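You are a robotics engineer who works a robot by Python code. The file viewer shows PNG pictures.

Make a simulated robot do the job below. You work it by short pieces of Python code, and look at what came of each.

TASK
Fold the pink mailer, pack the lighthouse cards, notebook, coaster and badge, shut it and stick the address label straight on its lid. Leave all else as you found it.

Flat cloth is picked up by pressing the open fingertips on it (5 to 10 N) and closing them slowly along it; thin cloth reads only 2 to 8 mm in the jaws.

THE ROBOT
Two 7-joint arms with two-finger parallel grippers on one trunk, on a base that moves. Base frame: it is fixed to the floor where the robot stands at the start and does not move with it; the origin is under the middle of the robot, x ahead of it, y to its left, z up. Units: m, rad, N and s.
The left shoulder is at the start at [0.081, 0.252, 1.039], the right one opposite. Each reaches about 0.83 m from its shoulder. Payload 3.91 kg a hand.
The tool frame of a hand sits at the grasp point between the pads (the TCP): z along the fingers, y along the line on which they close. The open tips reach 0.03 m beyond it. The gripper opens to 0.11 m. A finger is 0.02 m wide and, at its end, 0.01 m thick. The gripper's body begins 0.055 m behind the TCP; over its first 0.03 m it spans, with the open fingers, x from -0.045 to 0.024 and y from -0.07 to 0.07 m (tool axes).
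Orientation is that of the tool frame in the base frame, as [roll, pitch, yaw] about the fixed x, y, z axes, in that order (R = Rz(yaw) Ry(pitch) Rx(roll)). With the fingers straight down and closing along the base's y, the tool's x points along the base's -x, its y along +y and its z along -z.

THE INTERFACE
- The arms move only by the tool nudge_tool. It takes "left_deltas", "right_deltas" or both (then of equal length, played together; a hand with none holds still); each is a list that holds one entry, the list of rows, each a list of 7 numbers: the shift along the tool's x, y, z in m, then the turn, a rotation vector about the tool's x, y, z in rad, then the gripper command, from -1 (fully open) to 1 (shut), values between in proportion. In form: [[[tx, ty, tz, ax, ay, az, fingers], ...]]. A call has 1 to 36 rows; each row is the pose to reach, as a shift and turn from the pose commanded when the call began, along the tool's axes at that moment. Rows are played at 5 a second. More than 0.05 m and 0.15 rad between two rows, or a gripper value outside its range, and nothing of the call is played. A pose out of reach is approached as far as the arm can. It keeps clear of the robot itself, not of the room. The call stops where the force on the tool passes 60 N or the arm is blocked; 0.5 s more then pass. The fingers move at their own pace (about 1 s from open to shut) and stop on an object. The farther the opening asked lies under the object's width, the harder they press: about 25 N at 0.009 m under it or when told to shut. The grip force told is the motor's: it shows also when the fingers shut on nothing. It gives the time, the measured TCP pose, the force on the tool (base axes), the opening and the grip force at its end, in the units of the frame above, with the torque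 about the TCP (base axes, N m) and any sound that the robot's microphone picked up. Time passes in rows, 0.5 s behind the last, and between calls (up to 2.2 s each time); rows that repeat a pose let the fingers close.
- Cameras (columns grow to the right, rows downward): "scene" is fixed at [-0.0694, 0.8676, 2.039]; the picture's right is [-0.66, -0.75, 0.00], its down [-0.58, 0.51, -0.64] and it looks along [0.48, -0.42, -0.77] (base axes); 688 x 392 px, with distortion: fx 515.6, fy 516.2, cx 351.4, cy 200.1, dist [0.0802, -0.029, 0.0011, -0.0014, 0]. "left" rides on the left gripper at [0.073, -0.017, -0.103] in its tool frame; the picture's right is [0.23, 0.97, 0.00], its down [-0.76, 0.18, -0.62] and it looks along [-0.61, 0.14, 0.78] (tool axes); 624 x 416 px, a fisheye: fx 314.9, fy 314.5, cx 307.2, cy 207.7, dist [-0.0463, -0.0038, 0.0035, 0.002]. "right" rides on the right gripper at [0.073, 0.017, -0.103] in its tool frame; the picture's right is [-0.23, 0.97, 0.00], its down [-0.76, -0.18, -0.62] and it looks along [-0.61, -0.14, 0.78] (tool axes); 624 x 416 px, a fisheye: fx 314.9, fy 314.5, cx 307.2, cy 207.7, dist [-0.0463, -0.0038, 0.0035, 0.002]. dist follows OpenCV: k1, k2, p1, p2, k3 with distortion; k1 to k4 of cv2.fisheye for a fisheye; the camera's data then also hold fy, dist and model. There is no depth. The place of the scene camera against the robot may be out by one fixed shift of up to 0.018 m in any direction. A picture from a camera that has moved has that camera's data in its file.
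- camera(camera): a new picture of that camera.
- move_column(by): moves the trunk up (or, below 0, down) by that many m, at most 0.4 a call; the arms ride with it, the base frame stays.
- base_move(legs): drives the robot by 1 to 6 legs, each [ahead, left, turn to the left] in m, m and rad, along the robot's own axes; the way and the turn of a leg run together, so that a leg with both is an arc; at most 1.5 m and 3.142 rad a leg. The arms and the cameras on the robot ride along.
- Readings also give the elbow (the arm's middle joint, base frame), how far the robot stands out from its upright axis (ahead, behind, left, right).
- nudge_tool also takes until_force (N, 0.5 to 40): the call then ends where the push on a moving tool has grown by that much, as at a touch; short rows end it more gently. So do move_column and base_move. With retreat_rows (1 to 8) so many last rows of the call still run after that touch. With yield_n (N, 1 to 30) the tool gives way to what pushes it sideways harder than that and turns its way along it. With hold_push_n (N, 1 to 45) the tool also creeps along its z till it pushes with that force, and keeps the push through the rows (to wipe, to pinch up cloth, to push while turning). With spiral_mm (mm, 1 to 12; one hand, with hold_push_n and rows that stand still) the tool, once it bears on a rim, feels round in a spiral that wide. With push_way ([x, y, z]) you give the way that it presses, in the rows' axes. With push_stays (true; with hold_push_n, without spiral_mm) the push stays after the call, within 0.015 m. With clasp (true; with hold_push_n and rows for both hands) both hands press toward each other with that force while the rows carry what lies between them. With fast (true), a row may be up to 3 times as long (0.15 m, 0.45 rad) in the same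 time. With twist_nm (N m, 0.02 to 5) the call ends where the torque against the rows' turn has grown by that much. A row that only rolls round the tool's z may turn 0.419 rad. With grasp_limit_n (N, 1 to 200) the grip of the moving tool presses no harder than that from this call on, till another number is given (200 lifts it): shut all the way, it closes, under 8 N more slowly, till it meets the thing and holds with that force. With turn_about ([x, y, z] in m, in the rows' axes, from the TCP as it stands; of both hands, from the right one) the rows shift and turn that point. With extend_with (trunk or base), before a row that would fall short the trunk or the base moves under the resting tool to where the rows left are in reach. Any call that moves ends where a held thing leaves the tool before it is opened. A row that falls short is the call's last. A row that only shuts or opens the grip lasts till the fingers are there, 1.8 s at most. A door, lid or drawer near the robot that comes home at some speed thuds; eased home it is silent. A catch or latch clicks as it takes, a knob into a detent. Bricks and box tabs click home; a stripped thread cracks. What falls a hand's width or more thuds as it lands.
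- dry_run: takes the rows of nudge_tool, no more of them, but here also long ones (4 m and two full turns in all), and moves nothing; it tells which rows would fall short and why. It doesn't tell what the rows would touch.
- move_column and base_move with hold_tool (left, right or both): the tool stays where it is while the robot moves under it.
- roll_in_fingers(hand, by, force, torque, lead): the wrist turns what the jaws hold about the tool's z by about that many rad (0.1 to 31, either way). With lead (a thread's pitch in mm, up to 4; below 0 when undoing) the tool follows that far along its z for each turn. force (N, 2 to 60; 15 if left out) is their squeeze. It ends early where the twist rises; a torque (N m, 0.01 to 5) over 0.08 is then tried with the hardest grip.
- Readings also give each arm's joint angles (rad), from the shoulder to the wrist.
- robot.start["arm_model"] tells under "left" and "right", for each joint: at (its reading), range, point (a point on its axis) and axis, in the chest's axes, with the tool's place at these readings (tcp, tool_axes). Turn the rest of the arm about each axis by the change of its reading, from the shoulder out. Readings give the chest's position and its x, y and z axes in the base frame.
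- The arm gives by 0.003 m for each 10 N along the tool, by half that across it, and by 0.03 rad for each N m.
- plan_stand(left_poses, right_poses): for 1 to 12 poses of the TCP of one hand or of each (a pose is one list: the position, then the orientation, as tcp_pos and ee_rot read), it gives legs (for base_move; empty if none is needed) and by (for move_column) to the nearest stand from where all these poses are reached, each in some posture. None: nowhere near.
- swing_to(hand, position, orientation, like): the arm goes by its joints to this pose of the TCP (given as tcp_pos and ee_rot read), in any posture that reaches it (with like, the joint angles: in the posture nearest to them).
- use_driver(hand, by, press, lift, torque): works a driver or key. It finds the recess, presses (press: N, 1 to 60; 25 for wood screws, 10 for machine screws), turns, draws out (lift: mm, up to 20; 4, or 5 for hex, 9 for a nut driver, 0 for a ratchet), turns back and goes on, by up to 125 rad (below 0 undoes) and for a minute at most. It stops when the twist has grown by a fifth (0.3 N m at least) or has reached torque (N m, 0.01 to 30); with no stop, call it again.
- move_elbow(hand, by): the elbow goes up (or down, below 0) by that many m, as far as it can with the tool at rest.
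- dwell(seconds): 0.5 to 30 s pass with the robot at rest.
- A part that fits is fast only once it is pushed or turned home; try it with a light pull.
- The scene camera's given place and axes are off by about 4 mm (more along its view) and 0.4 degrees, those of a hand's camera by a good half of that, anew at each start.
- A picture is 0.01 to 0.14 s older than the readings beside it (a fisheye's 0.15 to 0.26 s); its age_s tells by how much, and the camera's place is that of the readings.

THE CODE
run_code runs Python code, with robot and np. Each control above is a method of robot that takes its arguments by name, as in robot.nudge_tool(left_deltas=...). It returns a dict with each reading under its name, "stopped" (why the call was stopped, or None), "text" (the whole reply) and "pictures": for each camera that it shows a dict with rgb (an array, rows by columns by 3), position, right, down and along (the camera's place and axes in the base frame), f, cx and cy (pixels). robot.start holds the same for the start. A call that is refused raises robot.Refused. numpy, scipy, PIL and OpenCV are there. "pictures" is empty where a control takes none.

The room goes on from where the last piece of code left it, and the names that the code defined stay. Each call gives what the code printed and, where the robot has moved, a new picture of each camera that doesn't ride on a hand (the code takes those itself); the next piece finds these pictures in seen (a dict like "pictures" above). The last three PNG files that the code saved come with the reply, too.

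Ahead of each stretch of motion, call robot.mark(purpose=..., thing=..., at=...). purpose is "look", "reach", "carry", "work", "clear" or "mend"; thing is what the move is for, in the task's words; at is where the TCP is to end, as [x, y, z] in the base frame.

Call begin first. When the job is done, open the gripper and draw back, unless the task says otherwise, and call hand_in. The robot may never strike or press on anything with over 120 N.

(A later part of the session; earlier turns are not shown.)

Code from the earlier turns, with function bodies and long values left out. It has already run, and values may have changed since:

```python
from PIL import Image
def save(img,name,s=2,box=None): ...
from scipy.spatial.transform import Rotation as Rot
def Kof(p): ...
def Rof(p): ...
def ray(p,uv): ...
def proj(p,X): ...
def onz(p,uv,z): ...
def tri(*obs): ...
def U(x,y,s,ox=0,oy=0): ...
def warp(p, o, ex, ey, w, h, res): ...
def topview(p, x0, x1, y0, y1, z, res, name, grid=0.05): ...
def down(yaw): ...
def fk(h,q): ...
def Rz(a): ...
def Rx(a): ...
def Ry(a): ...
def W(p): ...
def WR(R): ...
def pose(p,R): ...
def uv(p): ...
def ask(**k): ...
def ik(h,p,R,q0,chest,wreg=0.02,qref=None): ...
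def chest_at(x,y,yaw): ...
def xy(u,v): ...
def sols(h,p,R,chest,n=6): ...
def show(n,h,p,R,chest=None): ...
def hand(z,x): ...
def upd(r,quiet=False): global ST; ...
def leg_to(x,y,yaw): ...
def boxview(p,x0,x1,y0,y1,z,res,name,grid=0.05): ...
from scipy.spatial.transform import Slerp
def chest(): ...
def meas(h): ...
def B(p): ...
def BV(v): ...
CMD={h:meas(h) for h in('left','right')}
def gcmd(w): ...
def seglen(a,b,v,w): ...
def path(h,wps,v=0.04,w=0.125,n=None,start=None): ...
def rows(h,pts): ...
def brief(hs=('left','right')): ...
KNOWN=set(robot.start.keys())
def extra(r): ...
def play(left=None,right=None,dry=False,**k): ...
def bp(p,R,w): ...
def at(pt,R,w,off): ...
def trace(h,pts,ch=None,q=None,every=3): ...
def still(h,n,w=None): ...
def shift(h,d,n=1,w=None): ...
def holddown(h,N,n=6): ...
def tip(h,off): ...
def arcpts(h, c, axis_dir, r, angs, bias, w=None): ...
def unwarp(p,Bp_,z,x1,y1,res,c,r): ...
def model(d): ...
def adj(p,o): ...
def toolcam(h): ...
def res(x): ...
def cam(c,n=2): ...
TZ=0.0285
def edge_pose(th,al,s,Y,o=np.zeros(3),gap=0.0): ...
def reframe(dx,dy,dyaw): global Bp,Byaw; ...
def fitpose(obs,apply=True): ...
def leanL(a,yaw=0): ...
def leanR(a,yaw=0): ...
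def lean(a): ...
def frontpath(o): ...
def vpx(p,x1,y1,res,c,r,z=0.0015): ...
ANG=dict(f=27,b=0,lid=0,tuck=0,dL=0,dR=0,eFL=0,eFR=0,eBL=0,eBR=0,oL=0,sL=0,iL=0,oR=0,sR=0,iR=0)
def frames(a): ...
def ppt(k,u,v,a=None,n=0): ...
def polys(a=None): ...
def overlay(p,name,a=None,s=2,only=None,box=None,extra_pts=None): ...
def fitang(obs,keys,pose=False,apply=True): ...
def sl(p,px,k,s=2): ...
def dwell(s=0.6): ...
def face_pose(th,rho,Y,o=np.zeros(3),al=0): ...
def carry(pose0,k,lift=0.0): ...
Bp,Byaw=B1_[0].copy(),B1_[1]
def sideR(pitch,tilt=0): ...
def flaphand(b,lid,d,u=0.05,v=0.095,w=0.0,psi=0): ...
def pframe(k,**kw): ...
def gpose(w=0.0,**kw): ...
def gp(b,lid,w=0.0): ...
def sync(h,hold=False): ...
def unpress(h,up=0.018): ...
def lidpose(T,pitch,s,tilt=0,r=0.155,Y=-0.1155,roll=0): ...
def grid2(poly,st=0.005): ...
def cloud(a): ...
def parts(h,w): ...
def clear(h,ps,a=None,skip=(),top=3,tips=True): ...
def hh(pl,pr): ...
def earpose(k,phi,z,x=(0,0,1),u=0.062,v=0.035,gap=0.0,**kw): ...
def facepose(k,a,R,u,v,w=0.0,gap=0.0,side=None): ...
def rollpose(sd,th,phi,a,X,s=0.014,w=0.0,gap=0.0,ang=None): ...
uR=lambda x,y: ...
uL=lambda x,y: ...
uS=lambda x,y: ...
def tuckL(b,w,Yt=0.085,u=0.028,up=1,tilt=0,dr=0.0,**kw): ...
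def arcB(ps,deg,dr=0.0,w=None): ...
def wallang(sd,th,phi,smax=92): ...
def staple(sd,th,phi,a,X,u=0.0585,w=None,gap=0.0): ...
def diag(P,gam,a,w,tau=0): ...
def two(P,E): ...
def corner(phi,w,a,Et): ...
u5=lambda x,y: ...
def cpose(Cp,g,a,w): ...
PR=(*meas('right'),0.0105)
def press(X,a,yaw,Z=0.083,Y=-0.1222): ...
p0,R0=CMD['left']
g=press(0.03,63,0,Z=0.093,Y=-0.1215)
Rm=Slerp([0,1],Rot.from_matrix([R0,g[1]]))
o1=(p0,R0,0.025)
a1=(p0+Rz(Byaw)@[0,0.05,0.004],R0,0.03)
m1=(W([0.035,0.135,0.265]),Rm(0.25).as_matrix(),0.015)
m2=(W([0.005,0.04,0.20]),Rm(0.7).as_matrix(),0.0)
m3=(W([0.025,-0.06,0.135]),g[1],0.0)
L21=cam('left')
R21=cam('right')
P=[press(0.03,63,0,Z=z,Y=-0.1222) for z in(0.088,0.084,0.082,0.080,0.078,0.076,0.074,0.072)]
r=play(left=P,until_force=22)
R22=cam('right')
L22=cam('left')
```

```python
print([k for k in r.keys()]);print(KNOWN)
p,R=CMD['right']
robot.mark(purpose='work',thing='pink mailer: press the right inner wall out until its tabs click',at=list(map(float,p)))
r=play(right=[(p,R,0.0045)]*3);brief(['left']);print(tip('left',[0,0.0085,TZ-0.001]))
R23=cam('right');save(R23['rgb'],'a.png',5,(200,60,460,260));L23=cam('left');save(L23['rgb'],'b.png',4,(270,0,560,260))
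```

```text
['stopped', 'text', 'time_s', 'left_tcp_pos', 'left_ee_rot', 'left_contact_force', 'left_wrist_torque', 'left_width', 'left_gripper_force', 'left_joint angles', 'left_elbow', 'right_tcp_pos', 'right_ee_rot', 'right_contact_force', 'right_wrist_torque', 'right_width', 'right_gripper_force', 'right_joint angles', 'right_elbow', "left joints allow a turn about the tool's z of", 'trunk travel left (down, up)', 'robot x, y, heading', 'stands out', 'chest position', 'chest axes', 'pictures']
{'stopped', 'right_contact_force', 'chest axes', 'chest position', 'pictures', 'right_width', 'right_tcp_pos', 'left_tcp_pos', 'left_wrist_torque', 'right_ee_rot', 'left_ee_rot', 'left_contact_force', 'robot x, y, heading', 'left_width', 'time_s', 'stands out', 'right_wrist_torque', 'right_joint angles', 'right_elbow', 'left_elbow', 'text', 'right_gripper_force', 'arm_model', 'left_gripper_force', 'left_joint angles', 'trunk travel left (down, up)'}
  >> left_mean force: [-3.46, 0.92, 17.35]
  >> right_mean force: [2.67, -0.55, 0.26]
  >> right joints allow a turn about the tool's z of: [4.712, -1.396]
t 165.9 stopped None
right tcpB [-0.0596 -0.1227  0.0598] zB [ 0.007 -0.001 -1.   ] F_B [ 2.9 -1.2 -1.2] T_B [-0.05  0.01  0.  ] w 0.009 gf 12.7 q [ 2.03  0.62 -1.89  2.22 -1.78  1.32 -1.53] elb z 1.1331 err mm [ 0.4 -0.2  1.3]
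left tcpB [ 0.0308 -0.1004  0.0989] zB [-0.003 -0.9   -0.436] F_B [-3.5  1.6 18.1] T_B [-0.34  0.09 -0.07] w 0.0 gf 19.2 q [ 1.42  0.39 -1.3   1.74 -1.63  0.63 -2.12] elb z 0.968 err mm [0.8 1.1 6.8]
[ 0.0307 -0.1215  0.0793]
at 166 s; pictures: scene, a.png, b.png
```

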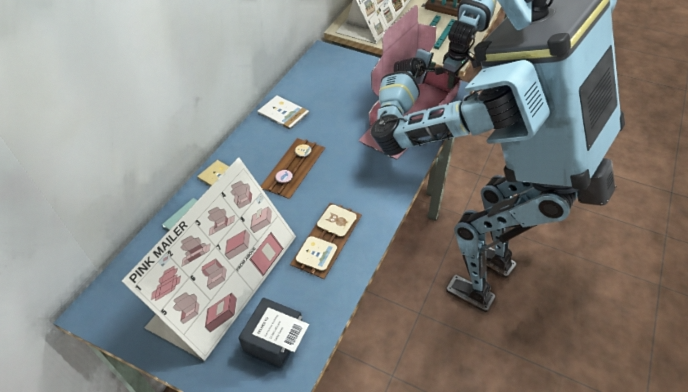

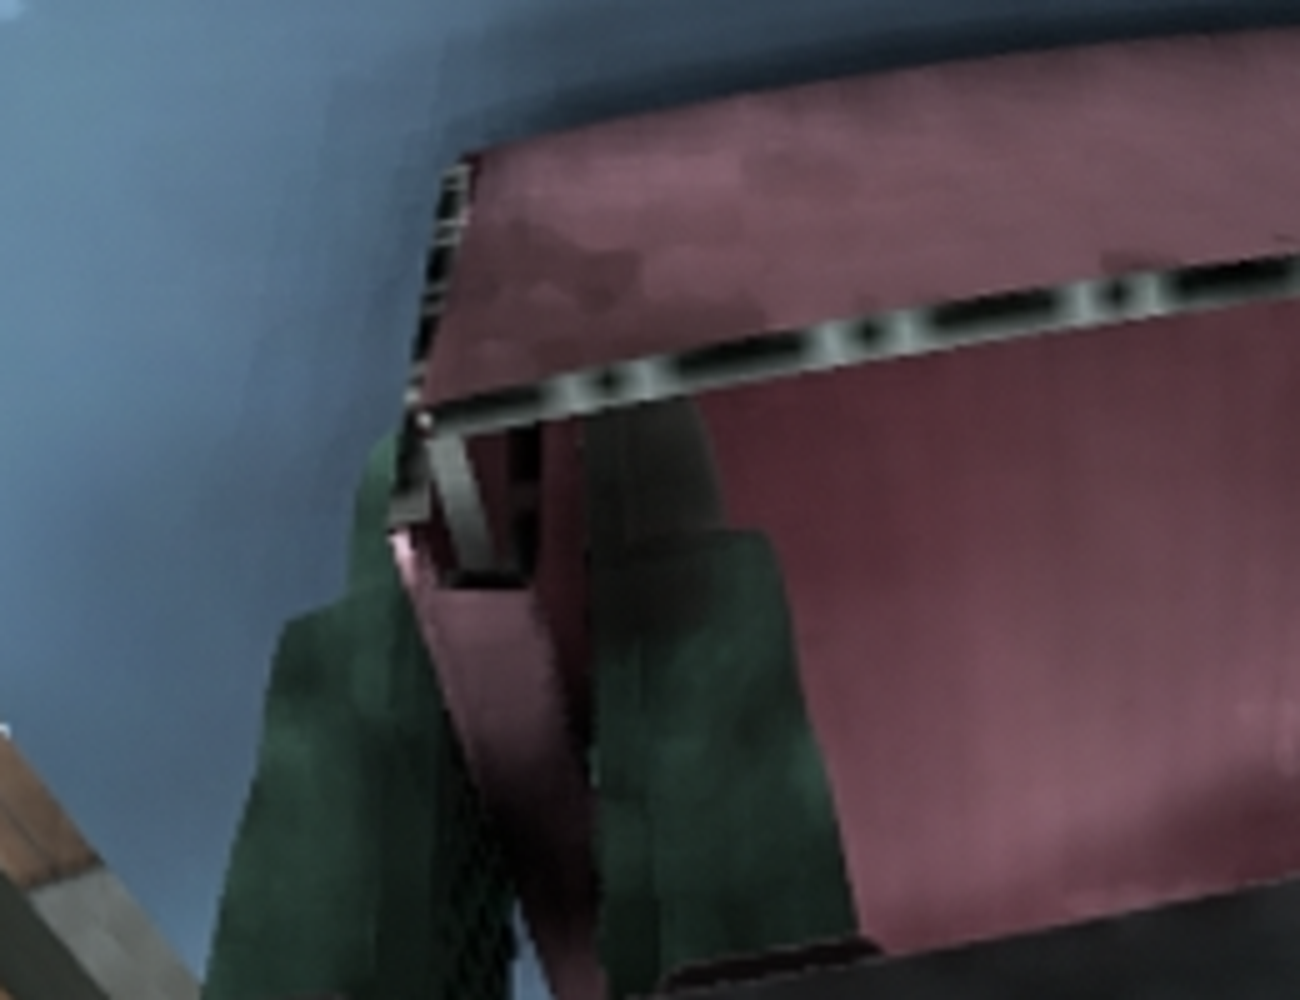

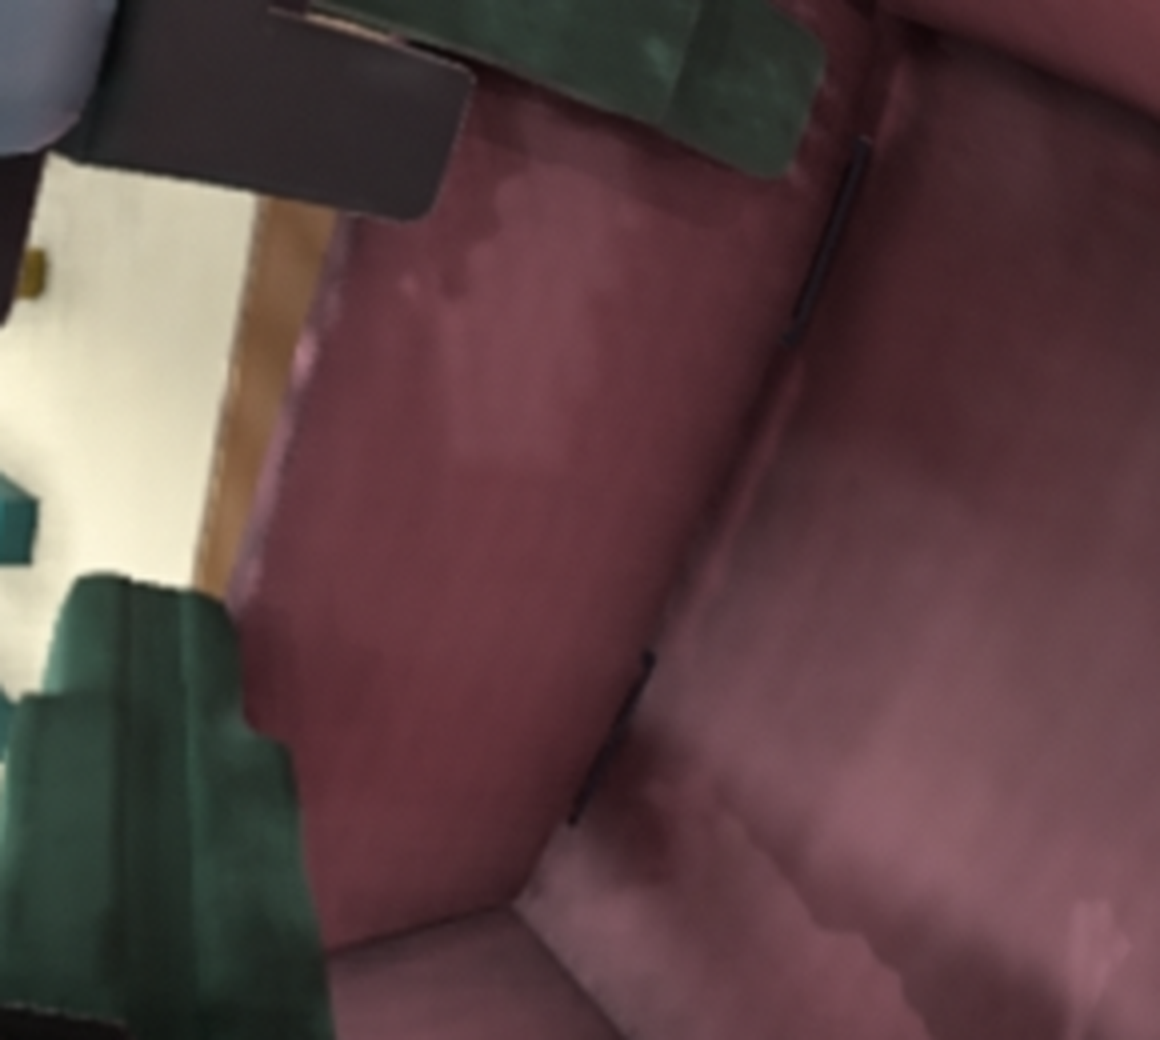

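```python
p,R=CMD['right']
P=[press(0.03,63,0,Z=z,Y=-0.1225) for z in(0.072,0.072,0.0705,0.069,0.0675,0.066,0.066)]
robot.mark(purpose='work',thing='pink mailer: press the right wall top down until its tabs click',at=list(map(float,meas('left')[0])))
r=play(left=P,right=[(p,R,0.008)]*7);print(tip('left',[0,0.0085,TZ-0.001]))
R24=cam('right');save(R24['rgb'],'a.png',5,(200,60,460,260));L24=cam('left');save(L24['rgb'],'b.png',4,(270,0,560,260))
```

```text
>> left joints allow a turn about the tool's z of: [0.873, -5.411]
  >> right joints allow a turn about the tool's z of: [4.712, -1.396]
t 167.5 stopped None
left tcpB [ 0.0297 -0.1011  0.098 ] zB [-0.001 -0.904 -0.427] F_B [-1.2  3.9 25.5] T_B [-0.44  0.13 -0.11] w 0.0 gf 19.6 q [ 1.41  0.39 -1.3   1.74 -1.62  0.63 -2.14] elb z 0.9679 err mm [-0.2  2.5  4.7]
right tcpB [-0.0596 -0.1228  0.0598] zB [ 0.007  0.002 -1.   ] F_B [ 3.5 -2.3 -0.5] T_B [0.04 0.01 0.  ] w 0.009 gf 12.9 q [ 2.03  0.62 -1.89  2.22 -1.78  1.31 -1.53] elb z 1.1346 err mm [ 0.4 -0.3  1.3]
[ 0.0298 -0.1223  0.0786]
at 168 s; pictures: scene, a.png, b.png
```

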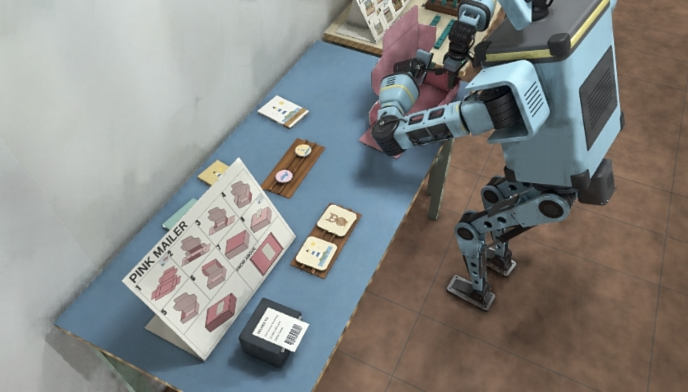

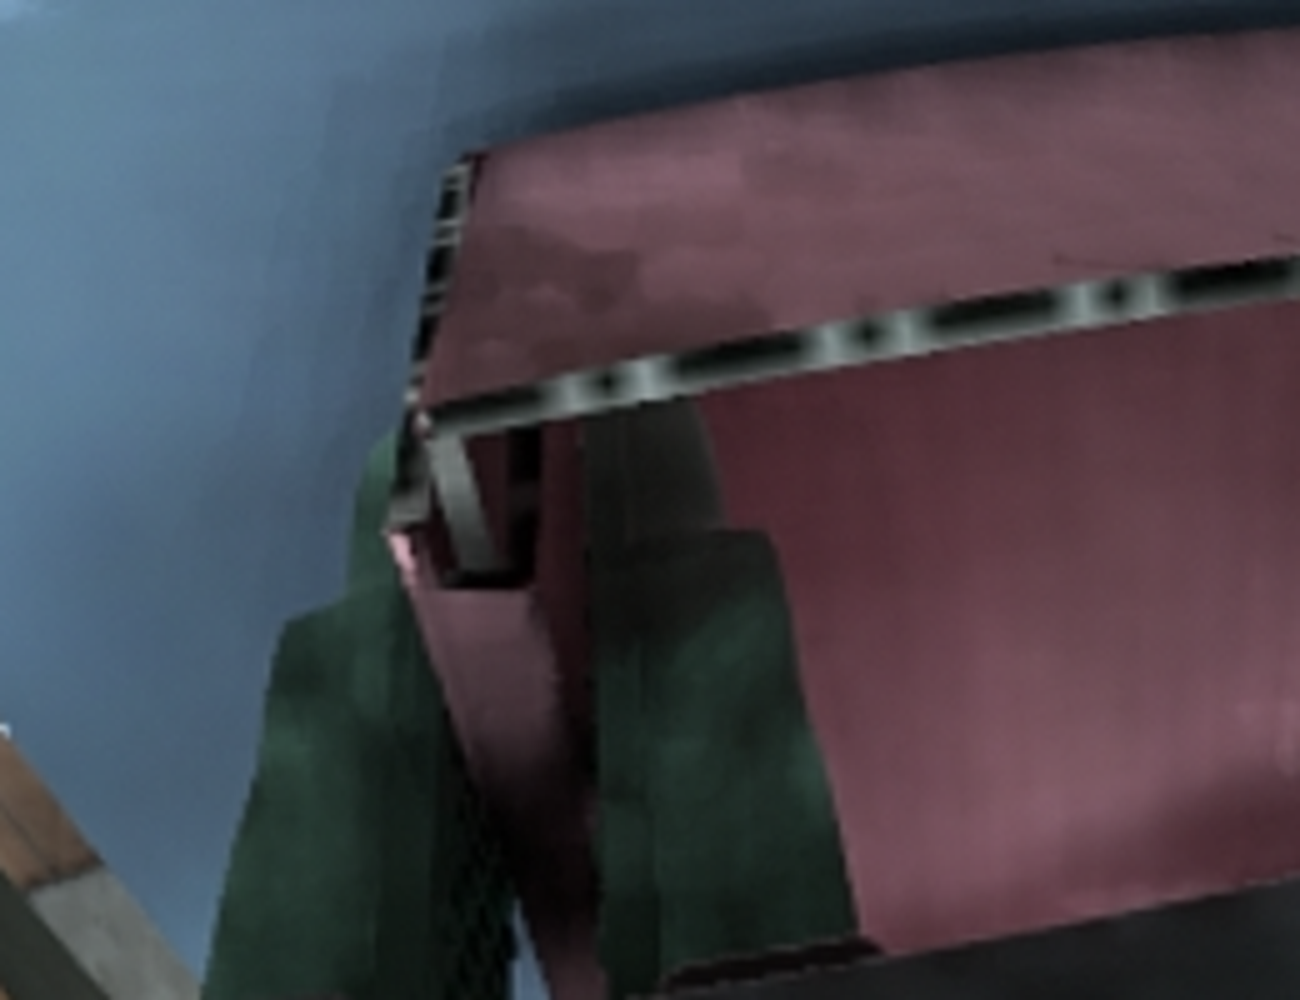

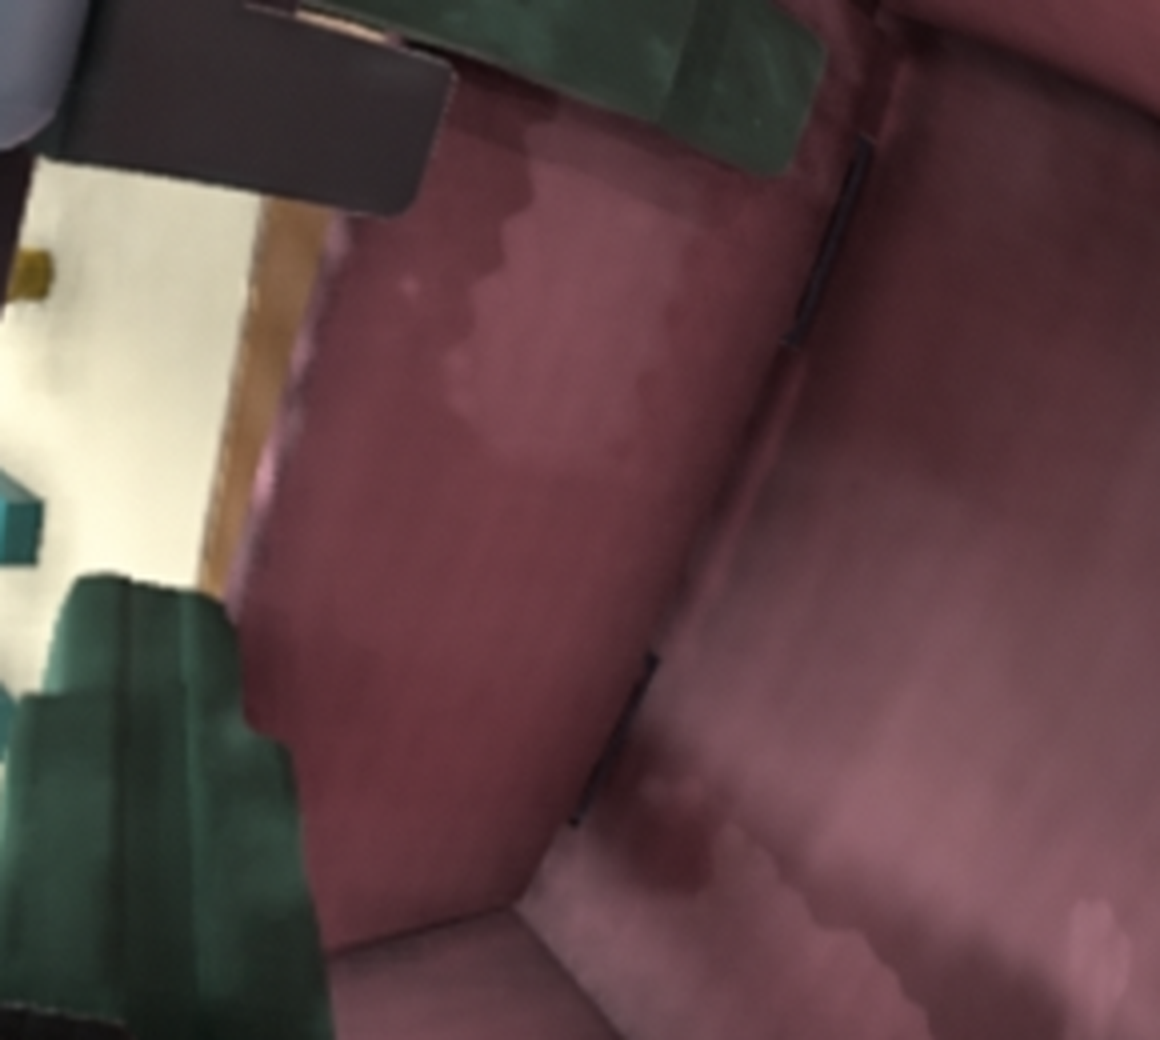

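```python
L25=cam('left',8)
def face(p,Y,x0,x1,z0,z1,res,gain=True):
    im=warp(p,W([x1,Y,z1]),Rz(Byaw)@[-1,0,0],np.array([0,0,-1.]),x1-x0,z1-z0,res).astype(float)
    if gain: lo,hi=np.percentile(im,0.5),np.percentile(im,97);im=np.clip((im-lo)/(hi-lo),0,1)**0.7*255
    return im.astype(np.uint8)
a=face(L25,-0.1185,-0.095,0.095,-0.02,0.025,0.00014);b=face(L22,-0.1185,-0.095,0.095,-0.02,0.025,0.00014);c=face(L21,-0.1185,-0.095,0.095,-0.02,0.025,0.00014)
Image.fromarray(np.vstack([c,b,a])).save('a.png')
```

```text
at 168 s; pictures: a.png
```

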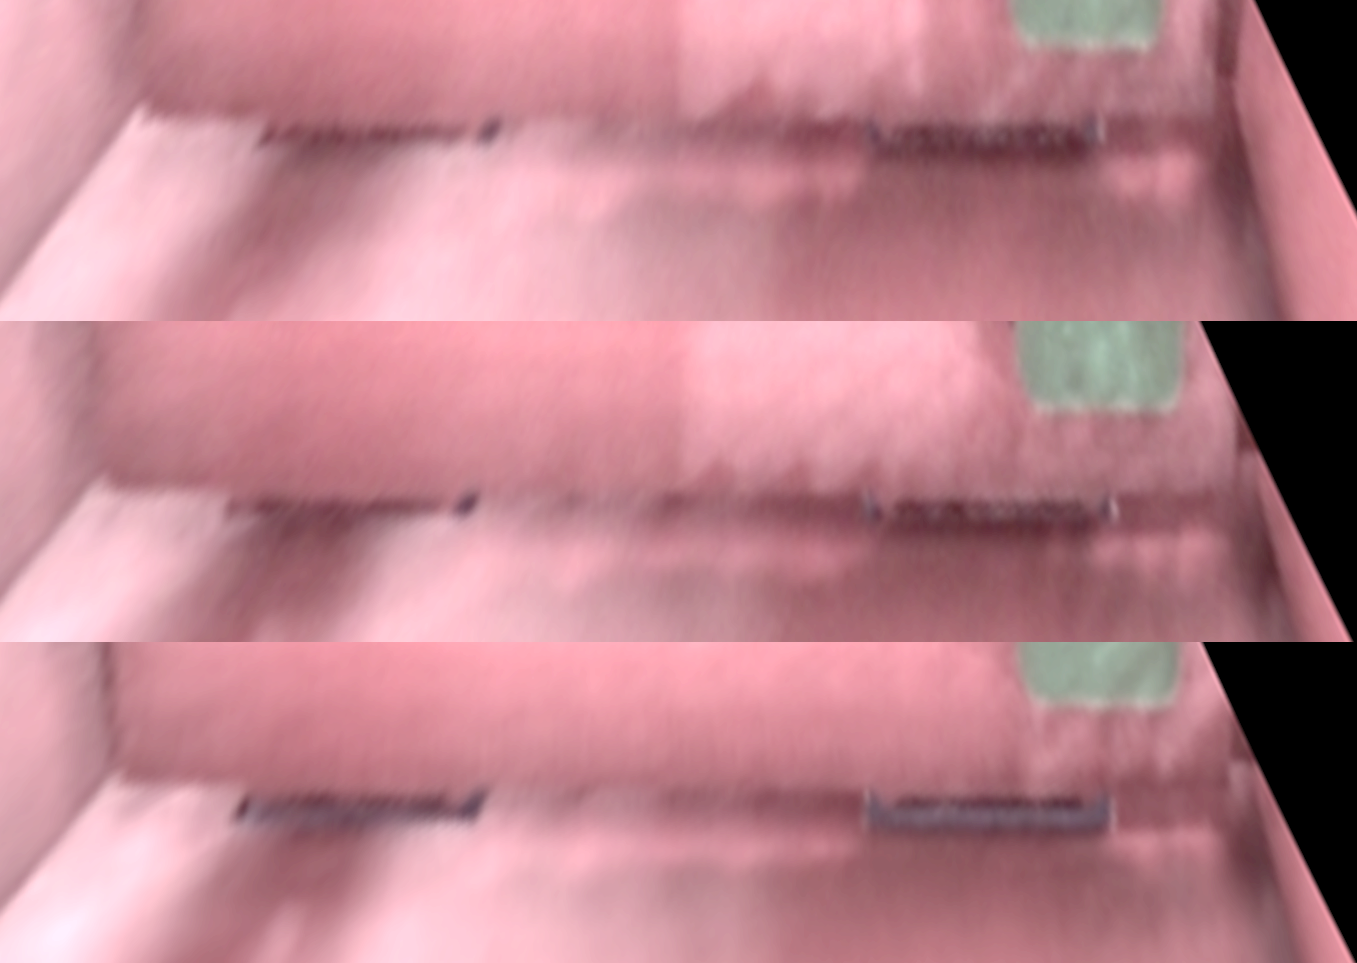

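```python
R25=cam('right',8);S25=cam('scene',4)
ANG.update(sR=75,iR=105,f=85,b=86)
save(R25['rgb'],'a.png',16,(262,125,332,195))
overlay(R25,'b.png',s=16,box=(262,125,332,195))
overlay(L25,'c.png')
```

```text
at 168 s; pictures: a.png, b.png, c.png
```

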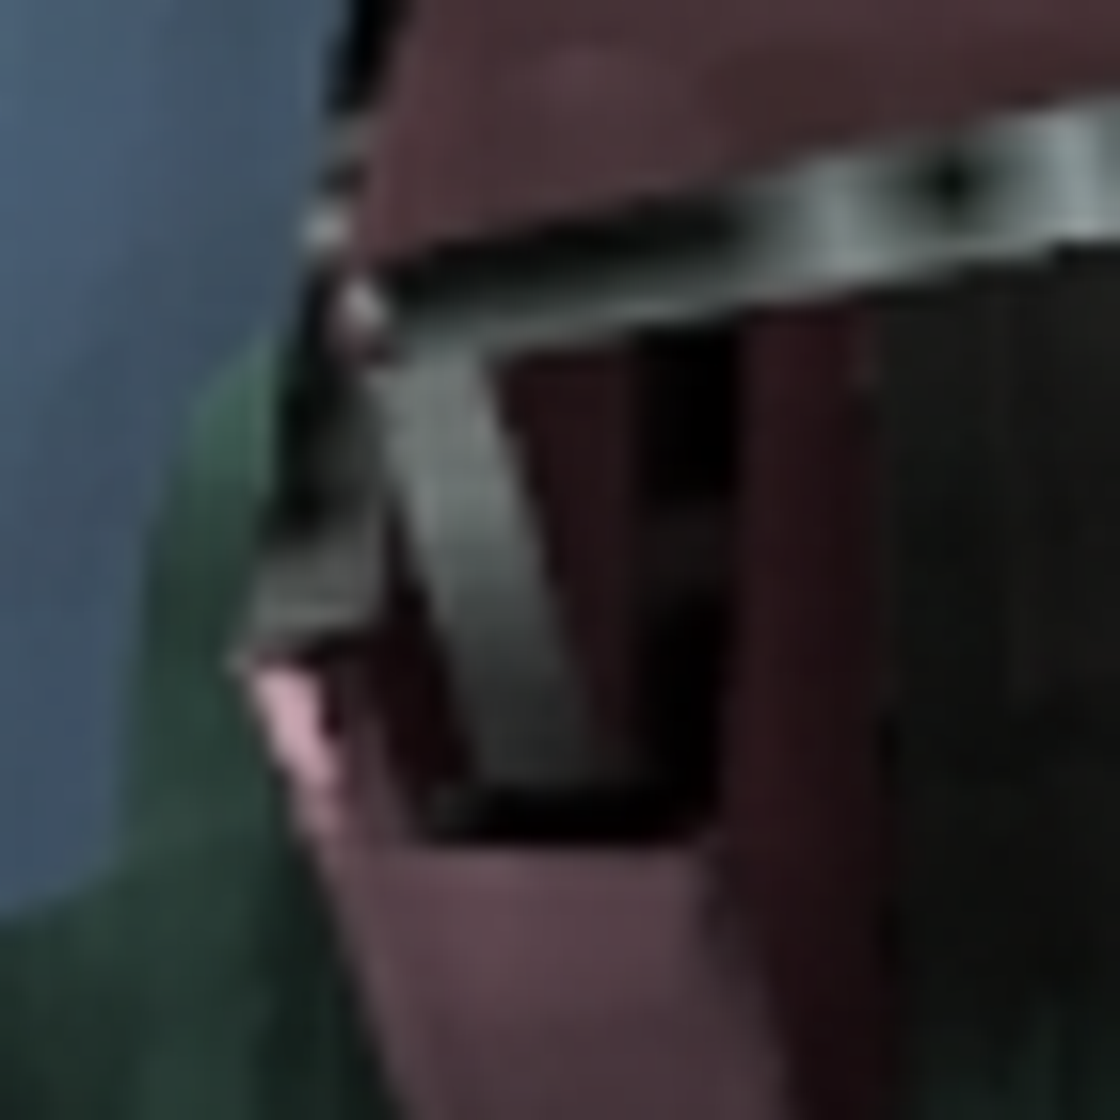

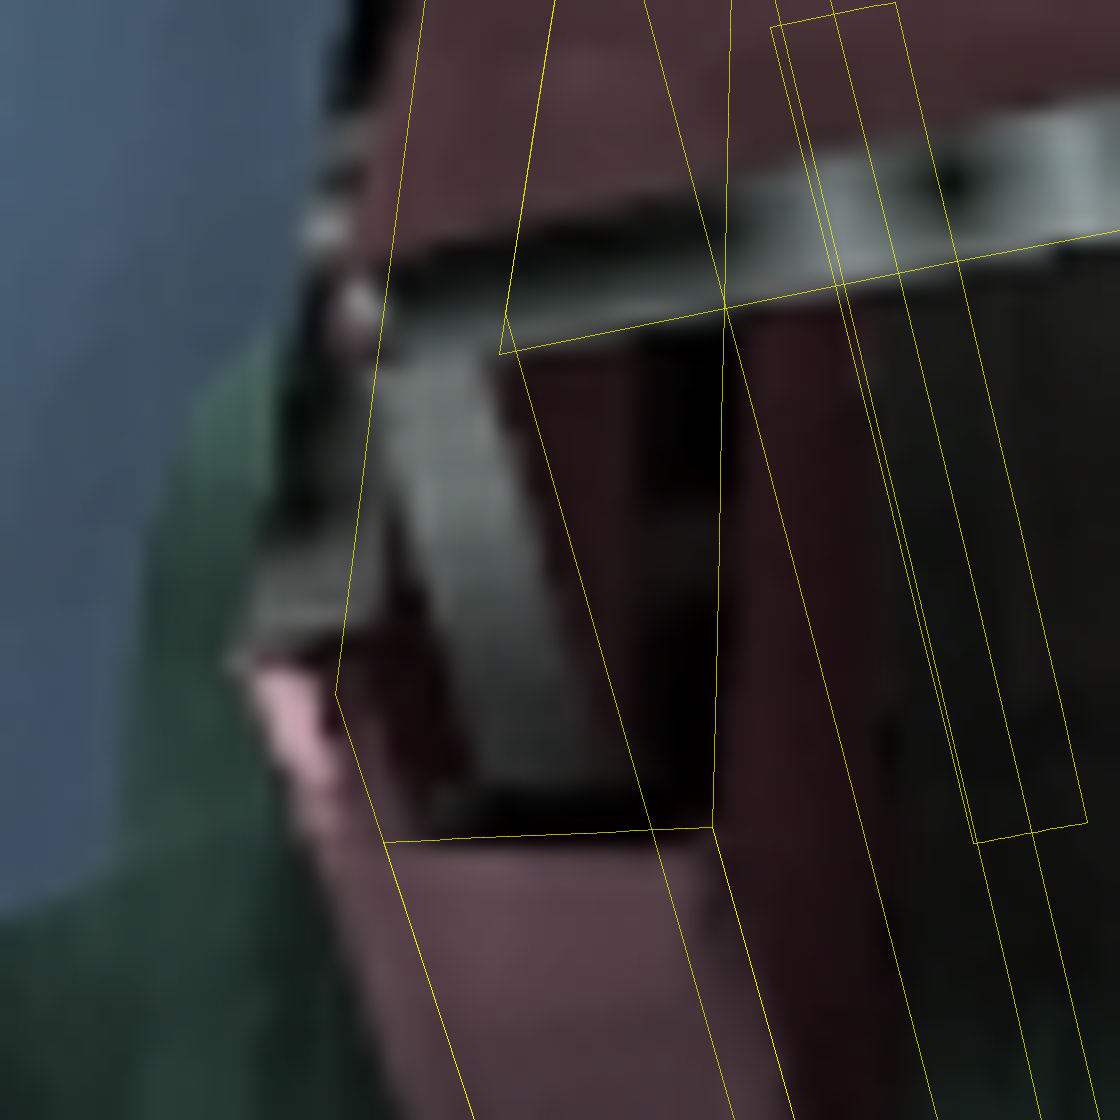

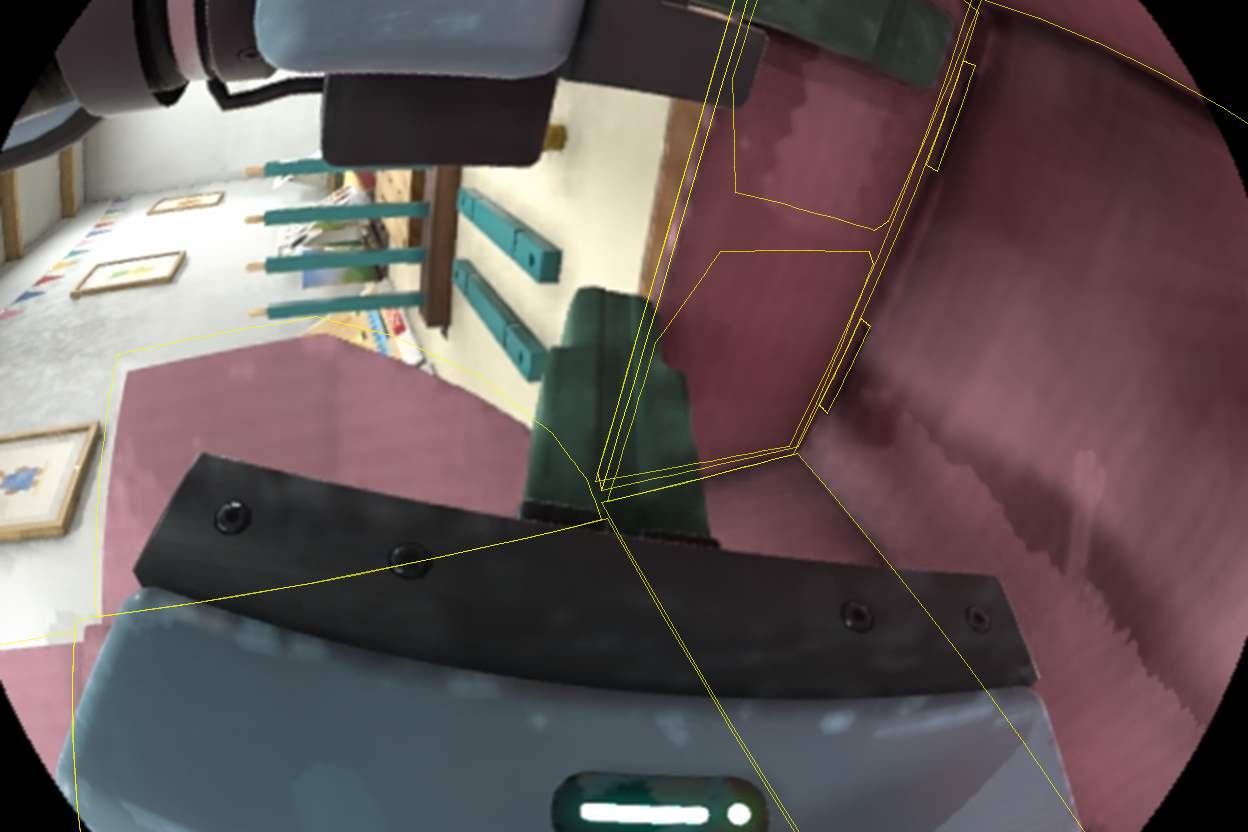

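```python
p,R=CMD['right']
robot.mark(purpose='work',thing='pink mailer: press the right wall top down until its tabs click',at=list(map(float,meas('left')[0])))
r=play(right=[(p,R,0.004)],grasp_limit_n=3)
way=CMD['left'][1].T@np.array([0,0,-1.])
r=play(left=still('left',6),hold_push_n=42,push_way=list(map(float,way)),push_stays=True);brief(['right']);print(tip('left',[0,0.0085,TZ-0.001]))
R26=cam('right',4);save(R26['rgb'],'a.png',16,(262,125,332,195));L26=cam('left',4)
Image.fromarray(np.vstack([face(q,-0.1185,-0.095,0.095,-0.02,0.025,0.00014) for q in(L25,L26)])).save('b.png')
```

```text
>> left_mean force: [-3.47, 3.48, 25.69]
  >> right_mean force: [4.2, -2.34, 0.02]
  >> right joints allow a turn about the tool's z of: [4.712, -1.396]
t 167.9 stopped None
right tcpB [-0.0596 -0.1228  0.0598] zB [ 0.007  0.002 -1.   ] F_B [ 4.2 -2.7  0.5] T_B [0.04 0.   0.01] w 0.009 gf 12.3 q [ 2.03  0.62 -1.89  2.22 -1.78  1.31 -1.53] elb z 1.1346 err mm [ 0.4 -0.3  1.3]
  >> left_mean force: [-4.48, 4.99, 38.38]
  >> left_still pressing with: 42
  >> right_mean force: [5.61, -2.26, -0.07]
  >> left joints allow a turn about the tool's z of: [0.873, -5.236]
t 169.3 stopped None
left tcpB [ 0.0307 -0.101   0.0978] zB [-0.003 -0.912 -0.41 ] F_B [-3.2  5.9 42.9] T_B [-0.77  0.15 -0.17] w 0.0 gf 19.1 q [ 1.4   0.39 -1.29  1.73 -1.6   0.61 -2.18] elb z 0.9623 err mm [-0.5  4.   7.8]
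right tcpB [-0.0596 -0.123   0.0597] zB [ 0.007  0.003 -1.   ] F_B [ 5.1 -4.6  0.2] T_B [0.11 0.03 0.04] w 0.009 gf 13.3 q [ 2.03  0.62 -1.89  2.22 -1.78  1.31 -1.53] elb z 1.1335 err mm [ 0.4 -0.5  1.2]
[ 0.0307 -0.1226  0.0788]
at 169 s; pictures: scene, a.png, b.png
```

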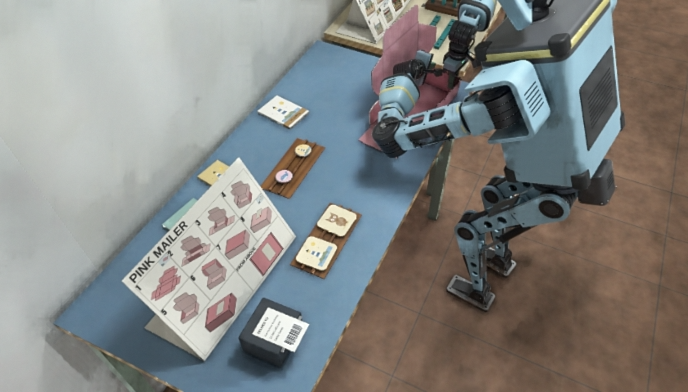

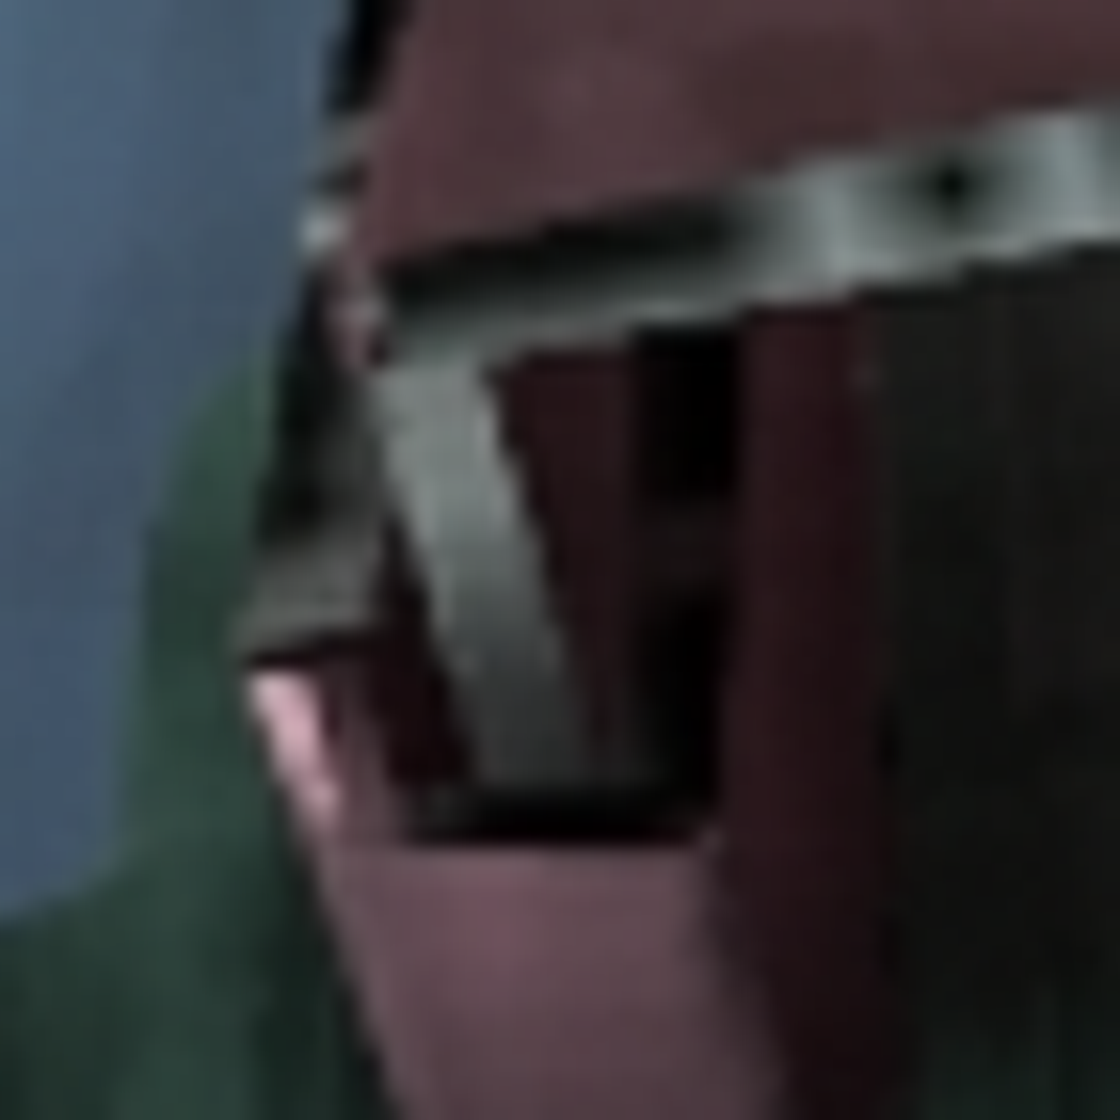

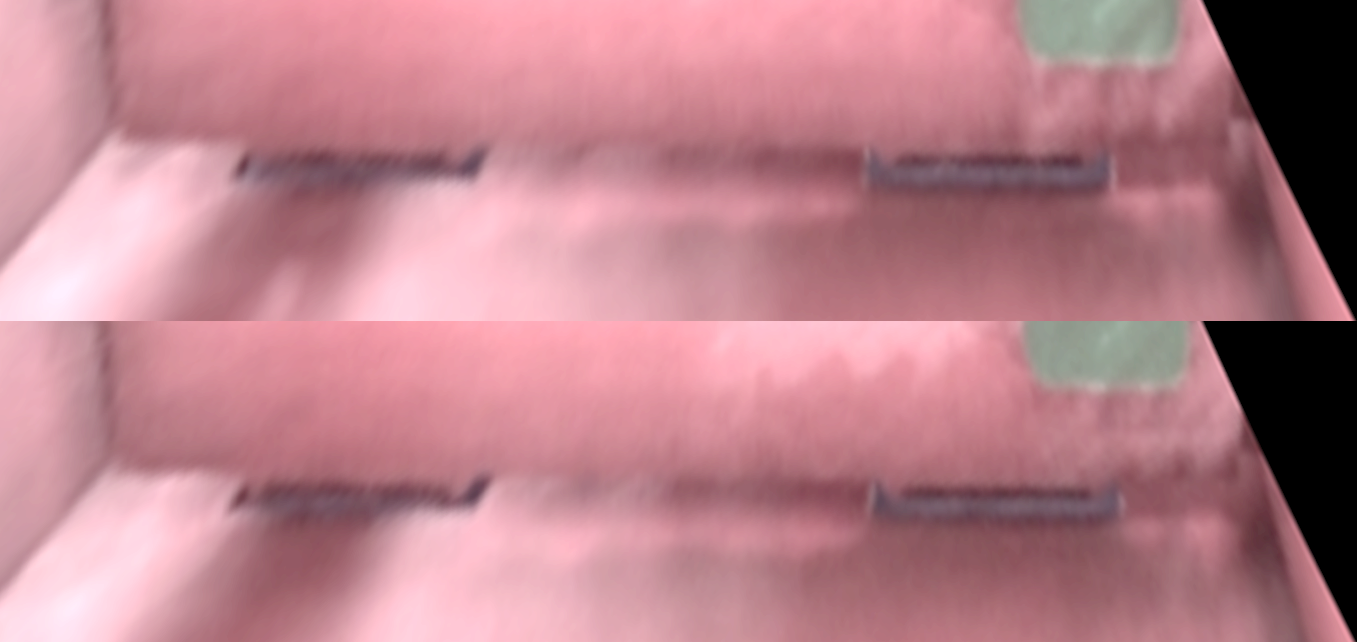

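```python
ANG.update(b=84,f=84.5,sR=72,iR=108)
def press2(X,a,Z,Y=-0.119,s=0.008): return at([X,Y,Z],leanL(a),0.0,[0,0.0095,TZ-s])
U0=unpress('left',0.006);g=press2(0.03,80,0.087)
P=U0+path('left',[g],start=U0[-1],w=0.09);PR=(*meas('right'),0.0105)
print(len(P),hh(g,PR),clear('left',g,tips=False,top=4));trace('left',P)
p,R=CMD['right'];PRr=[(p,R,w) for w in(0.004,0.004,0.013,0.013,0.0095,0.0095)]
robot.mark(purpose='mend',thing='pink mailer: press the right wall top down until its tabs click',at=list(map(float,g[0])))
r=play(left=P,right=PRr,grasp_limit_n=200);print(tip('left',[0,0.0095,TZ-0.008]))
R27=cam('right',4);save(R27['rgb'],'a.png',16,(262,125,332,195));L27=cam('left',4);overlay(L27,'c.png')
Image.fromarray(np.vstack([face(q,-0.1185,-0.095,0.095,-0.02,0.025,0.00014) for q in(L25,L27)])).save('b.png')
```

```text
5 hands body/body 19 wrist/b 8 wrist/lid 8 wrist/dL 9 body/b 11
   0 [ 1.4   0.38 -1.29  1.72 -1.6   0.62 -2.18] err 0.0000 elbowB [-0.09  0.35  0.16]
   3 [ 1.28  0.38 -1.2   1.7  -1.41  0.55 -2.44] err 0.0000 elbowB [-0.11  0.35  0.13]
   4 [ 1.2   0.37 -1.13  1.68 -1.31  0.56 -2.6 ] err 0.0000 elbowB [-0.13  0.35  0.12]
  >> left joints allow a turn about the tool's z of: [0.524, -6.283]
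  >> right joints allow a turn about the tool's z of: [4.712, -1.396]
t 171.5 stopped None
left tcpB [ 0.0285 -0.0987  0.0969] zB [ 0.004 -0.975 -0.224] F_B [ 0.8  0.  -0.1] T_B [ 0.03 -0.02 -0.02] w 0.0 gf 19.6 q [ 1.23  0.39 -1.17  1.71 -1.4   0.55 -2.48] elb z 0.9223 err mm [-1.5  1.7 -3. ]
right tcpB [-0.0596 -0.1223  0.0602] zB [ 0.002 -0.001 -1.   ] F_B [-0.3 -0.   1.2] T_B [ 0.01 -0.    0.01] w 0.0102 gf 2.3 q [ 2.03  0.62 -1.89  2.22 -1.77  1.32 -1.52] elb z 1.1303 err mm [0.4 0.2 1.7]
[ 0.0284 -0.1166  0.083 ]
at 171 s; pictures: scene, a.png, c.png, b.png
```

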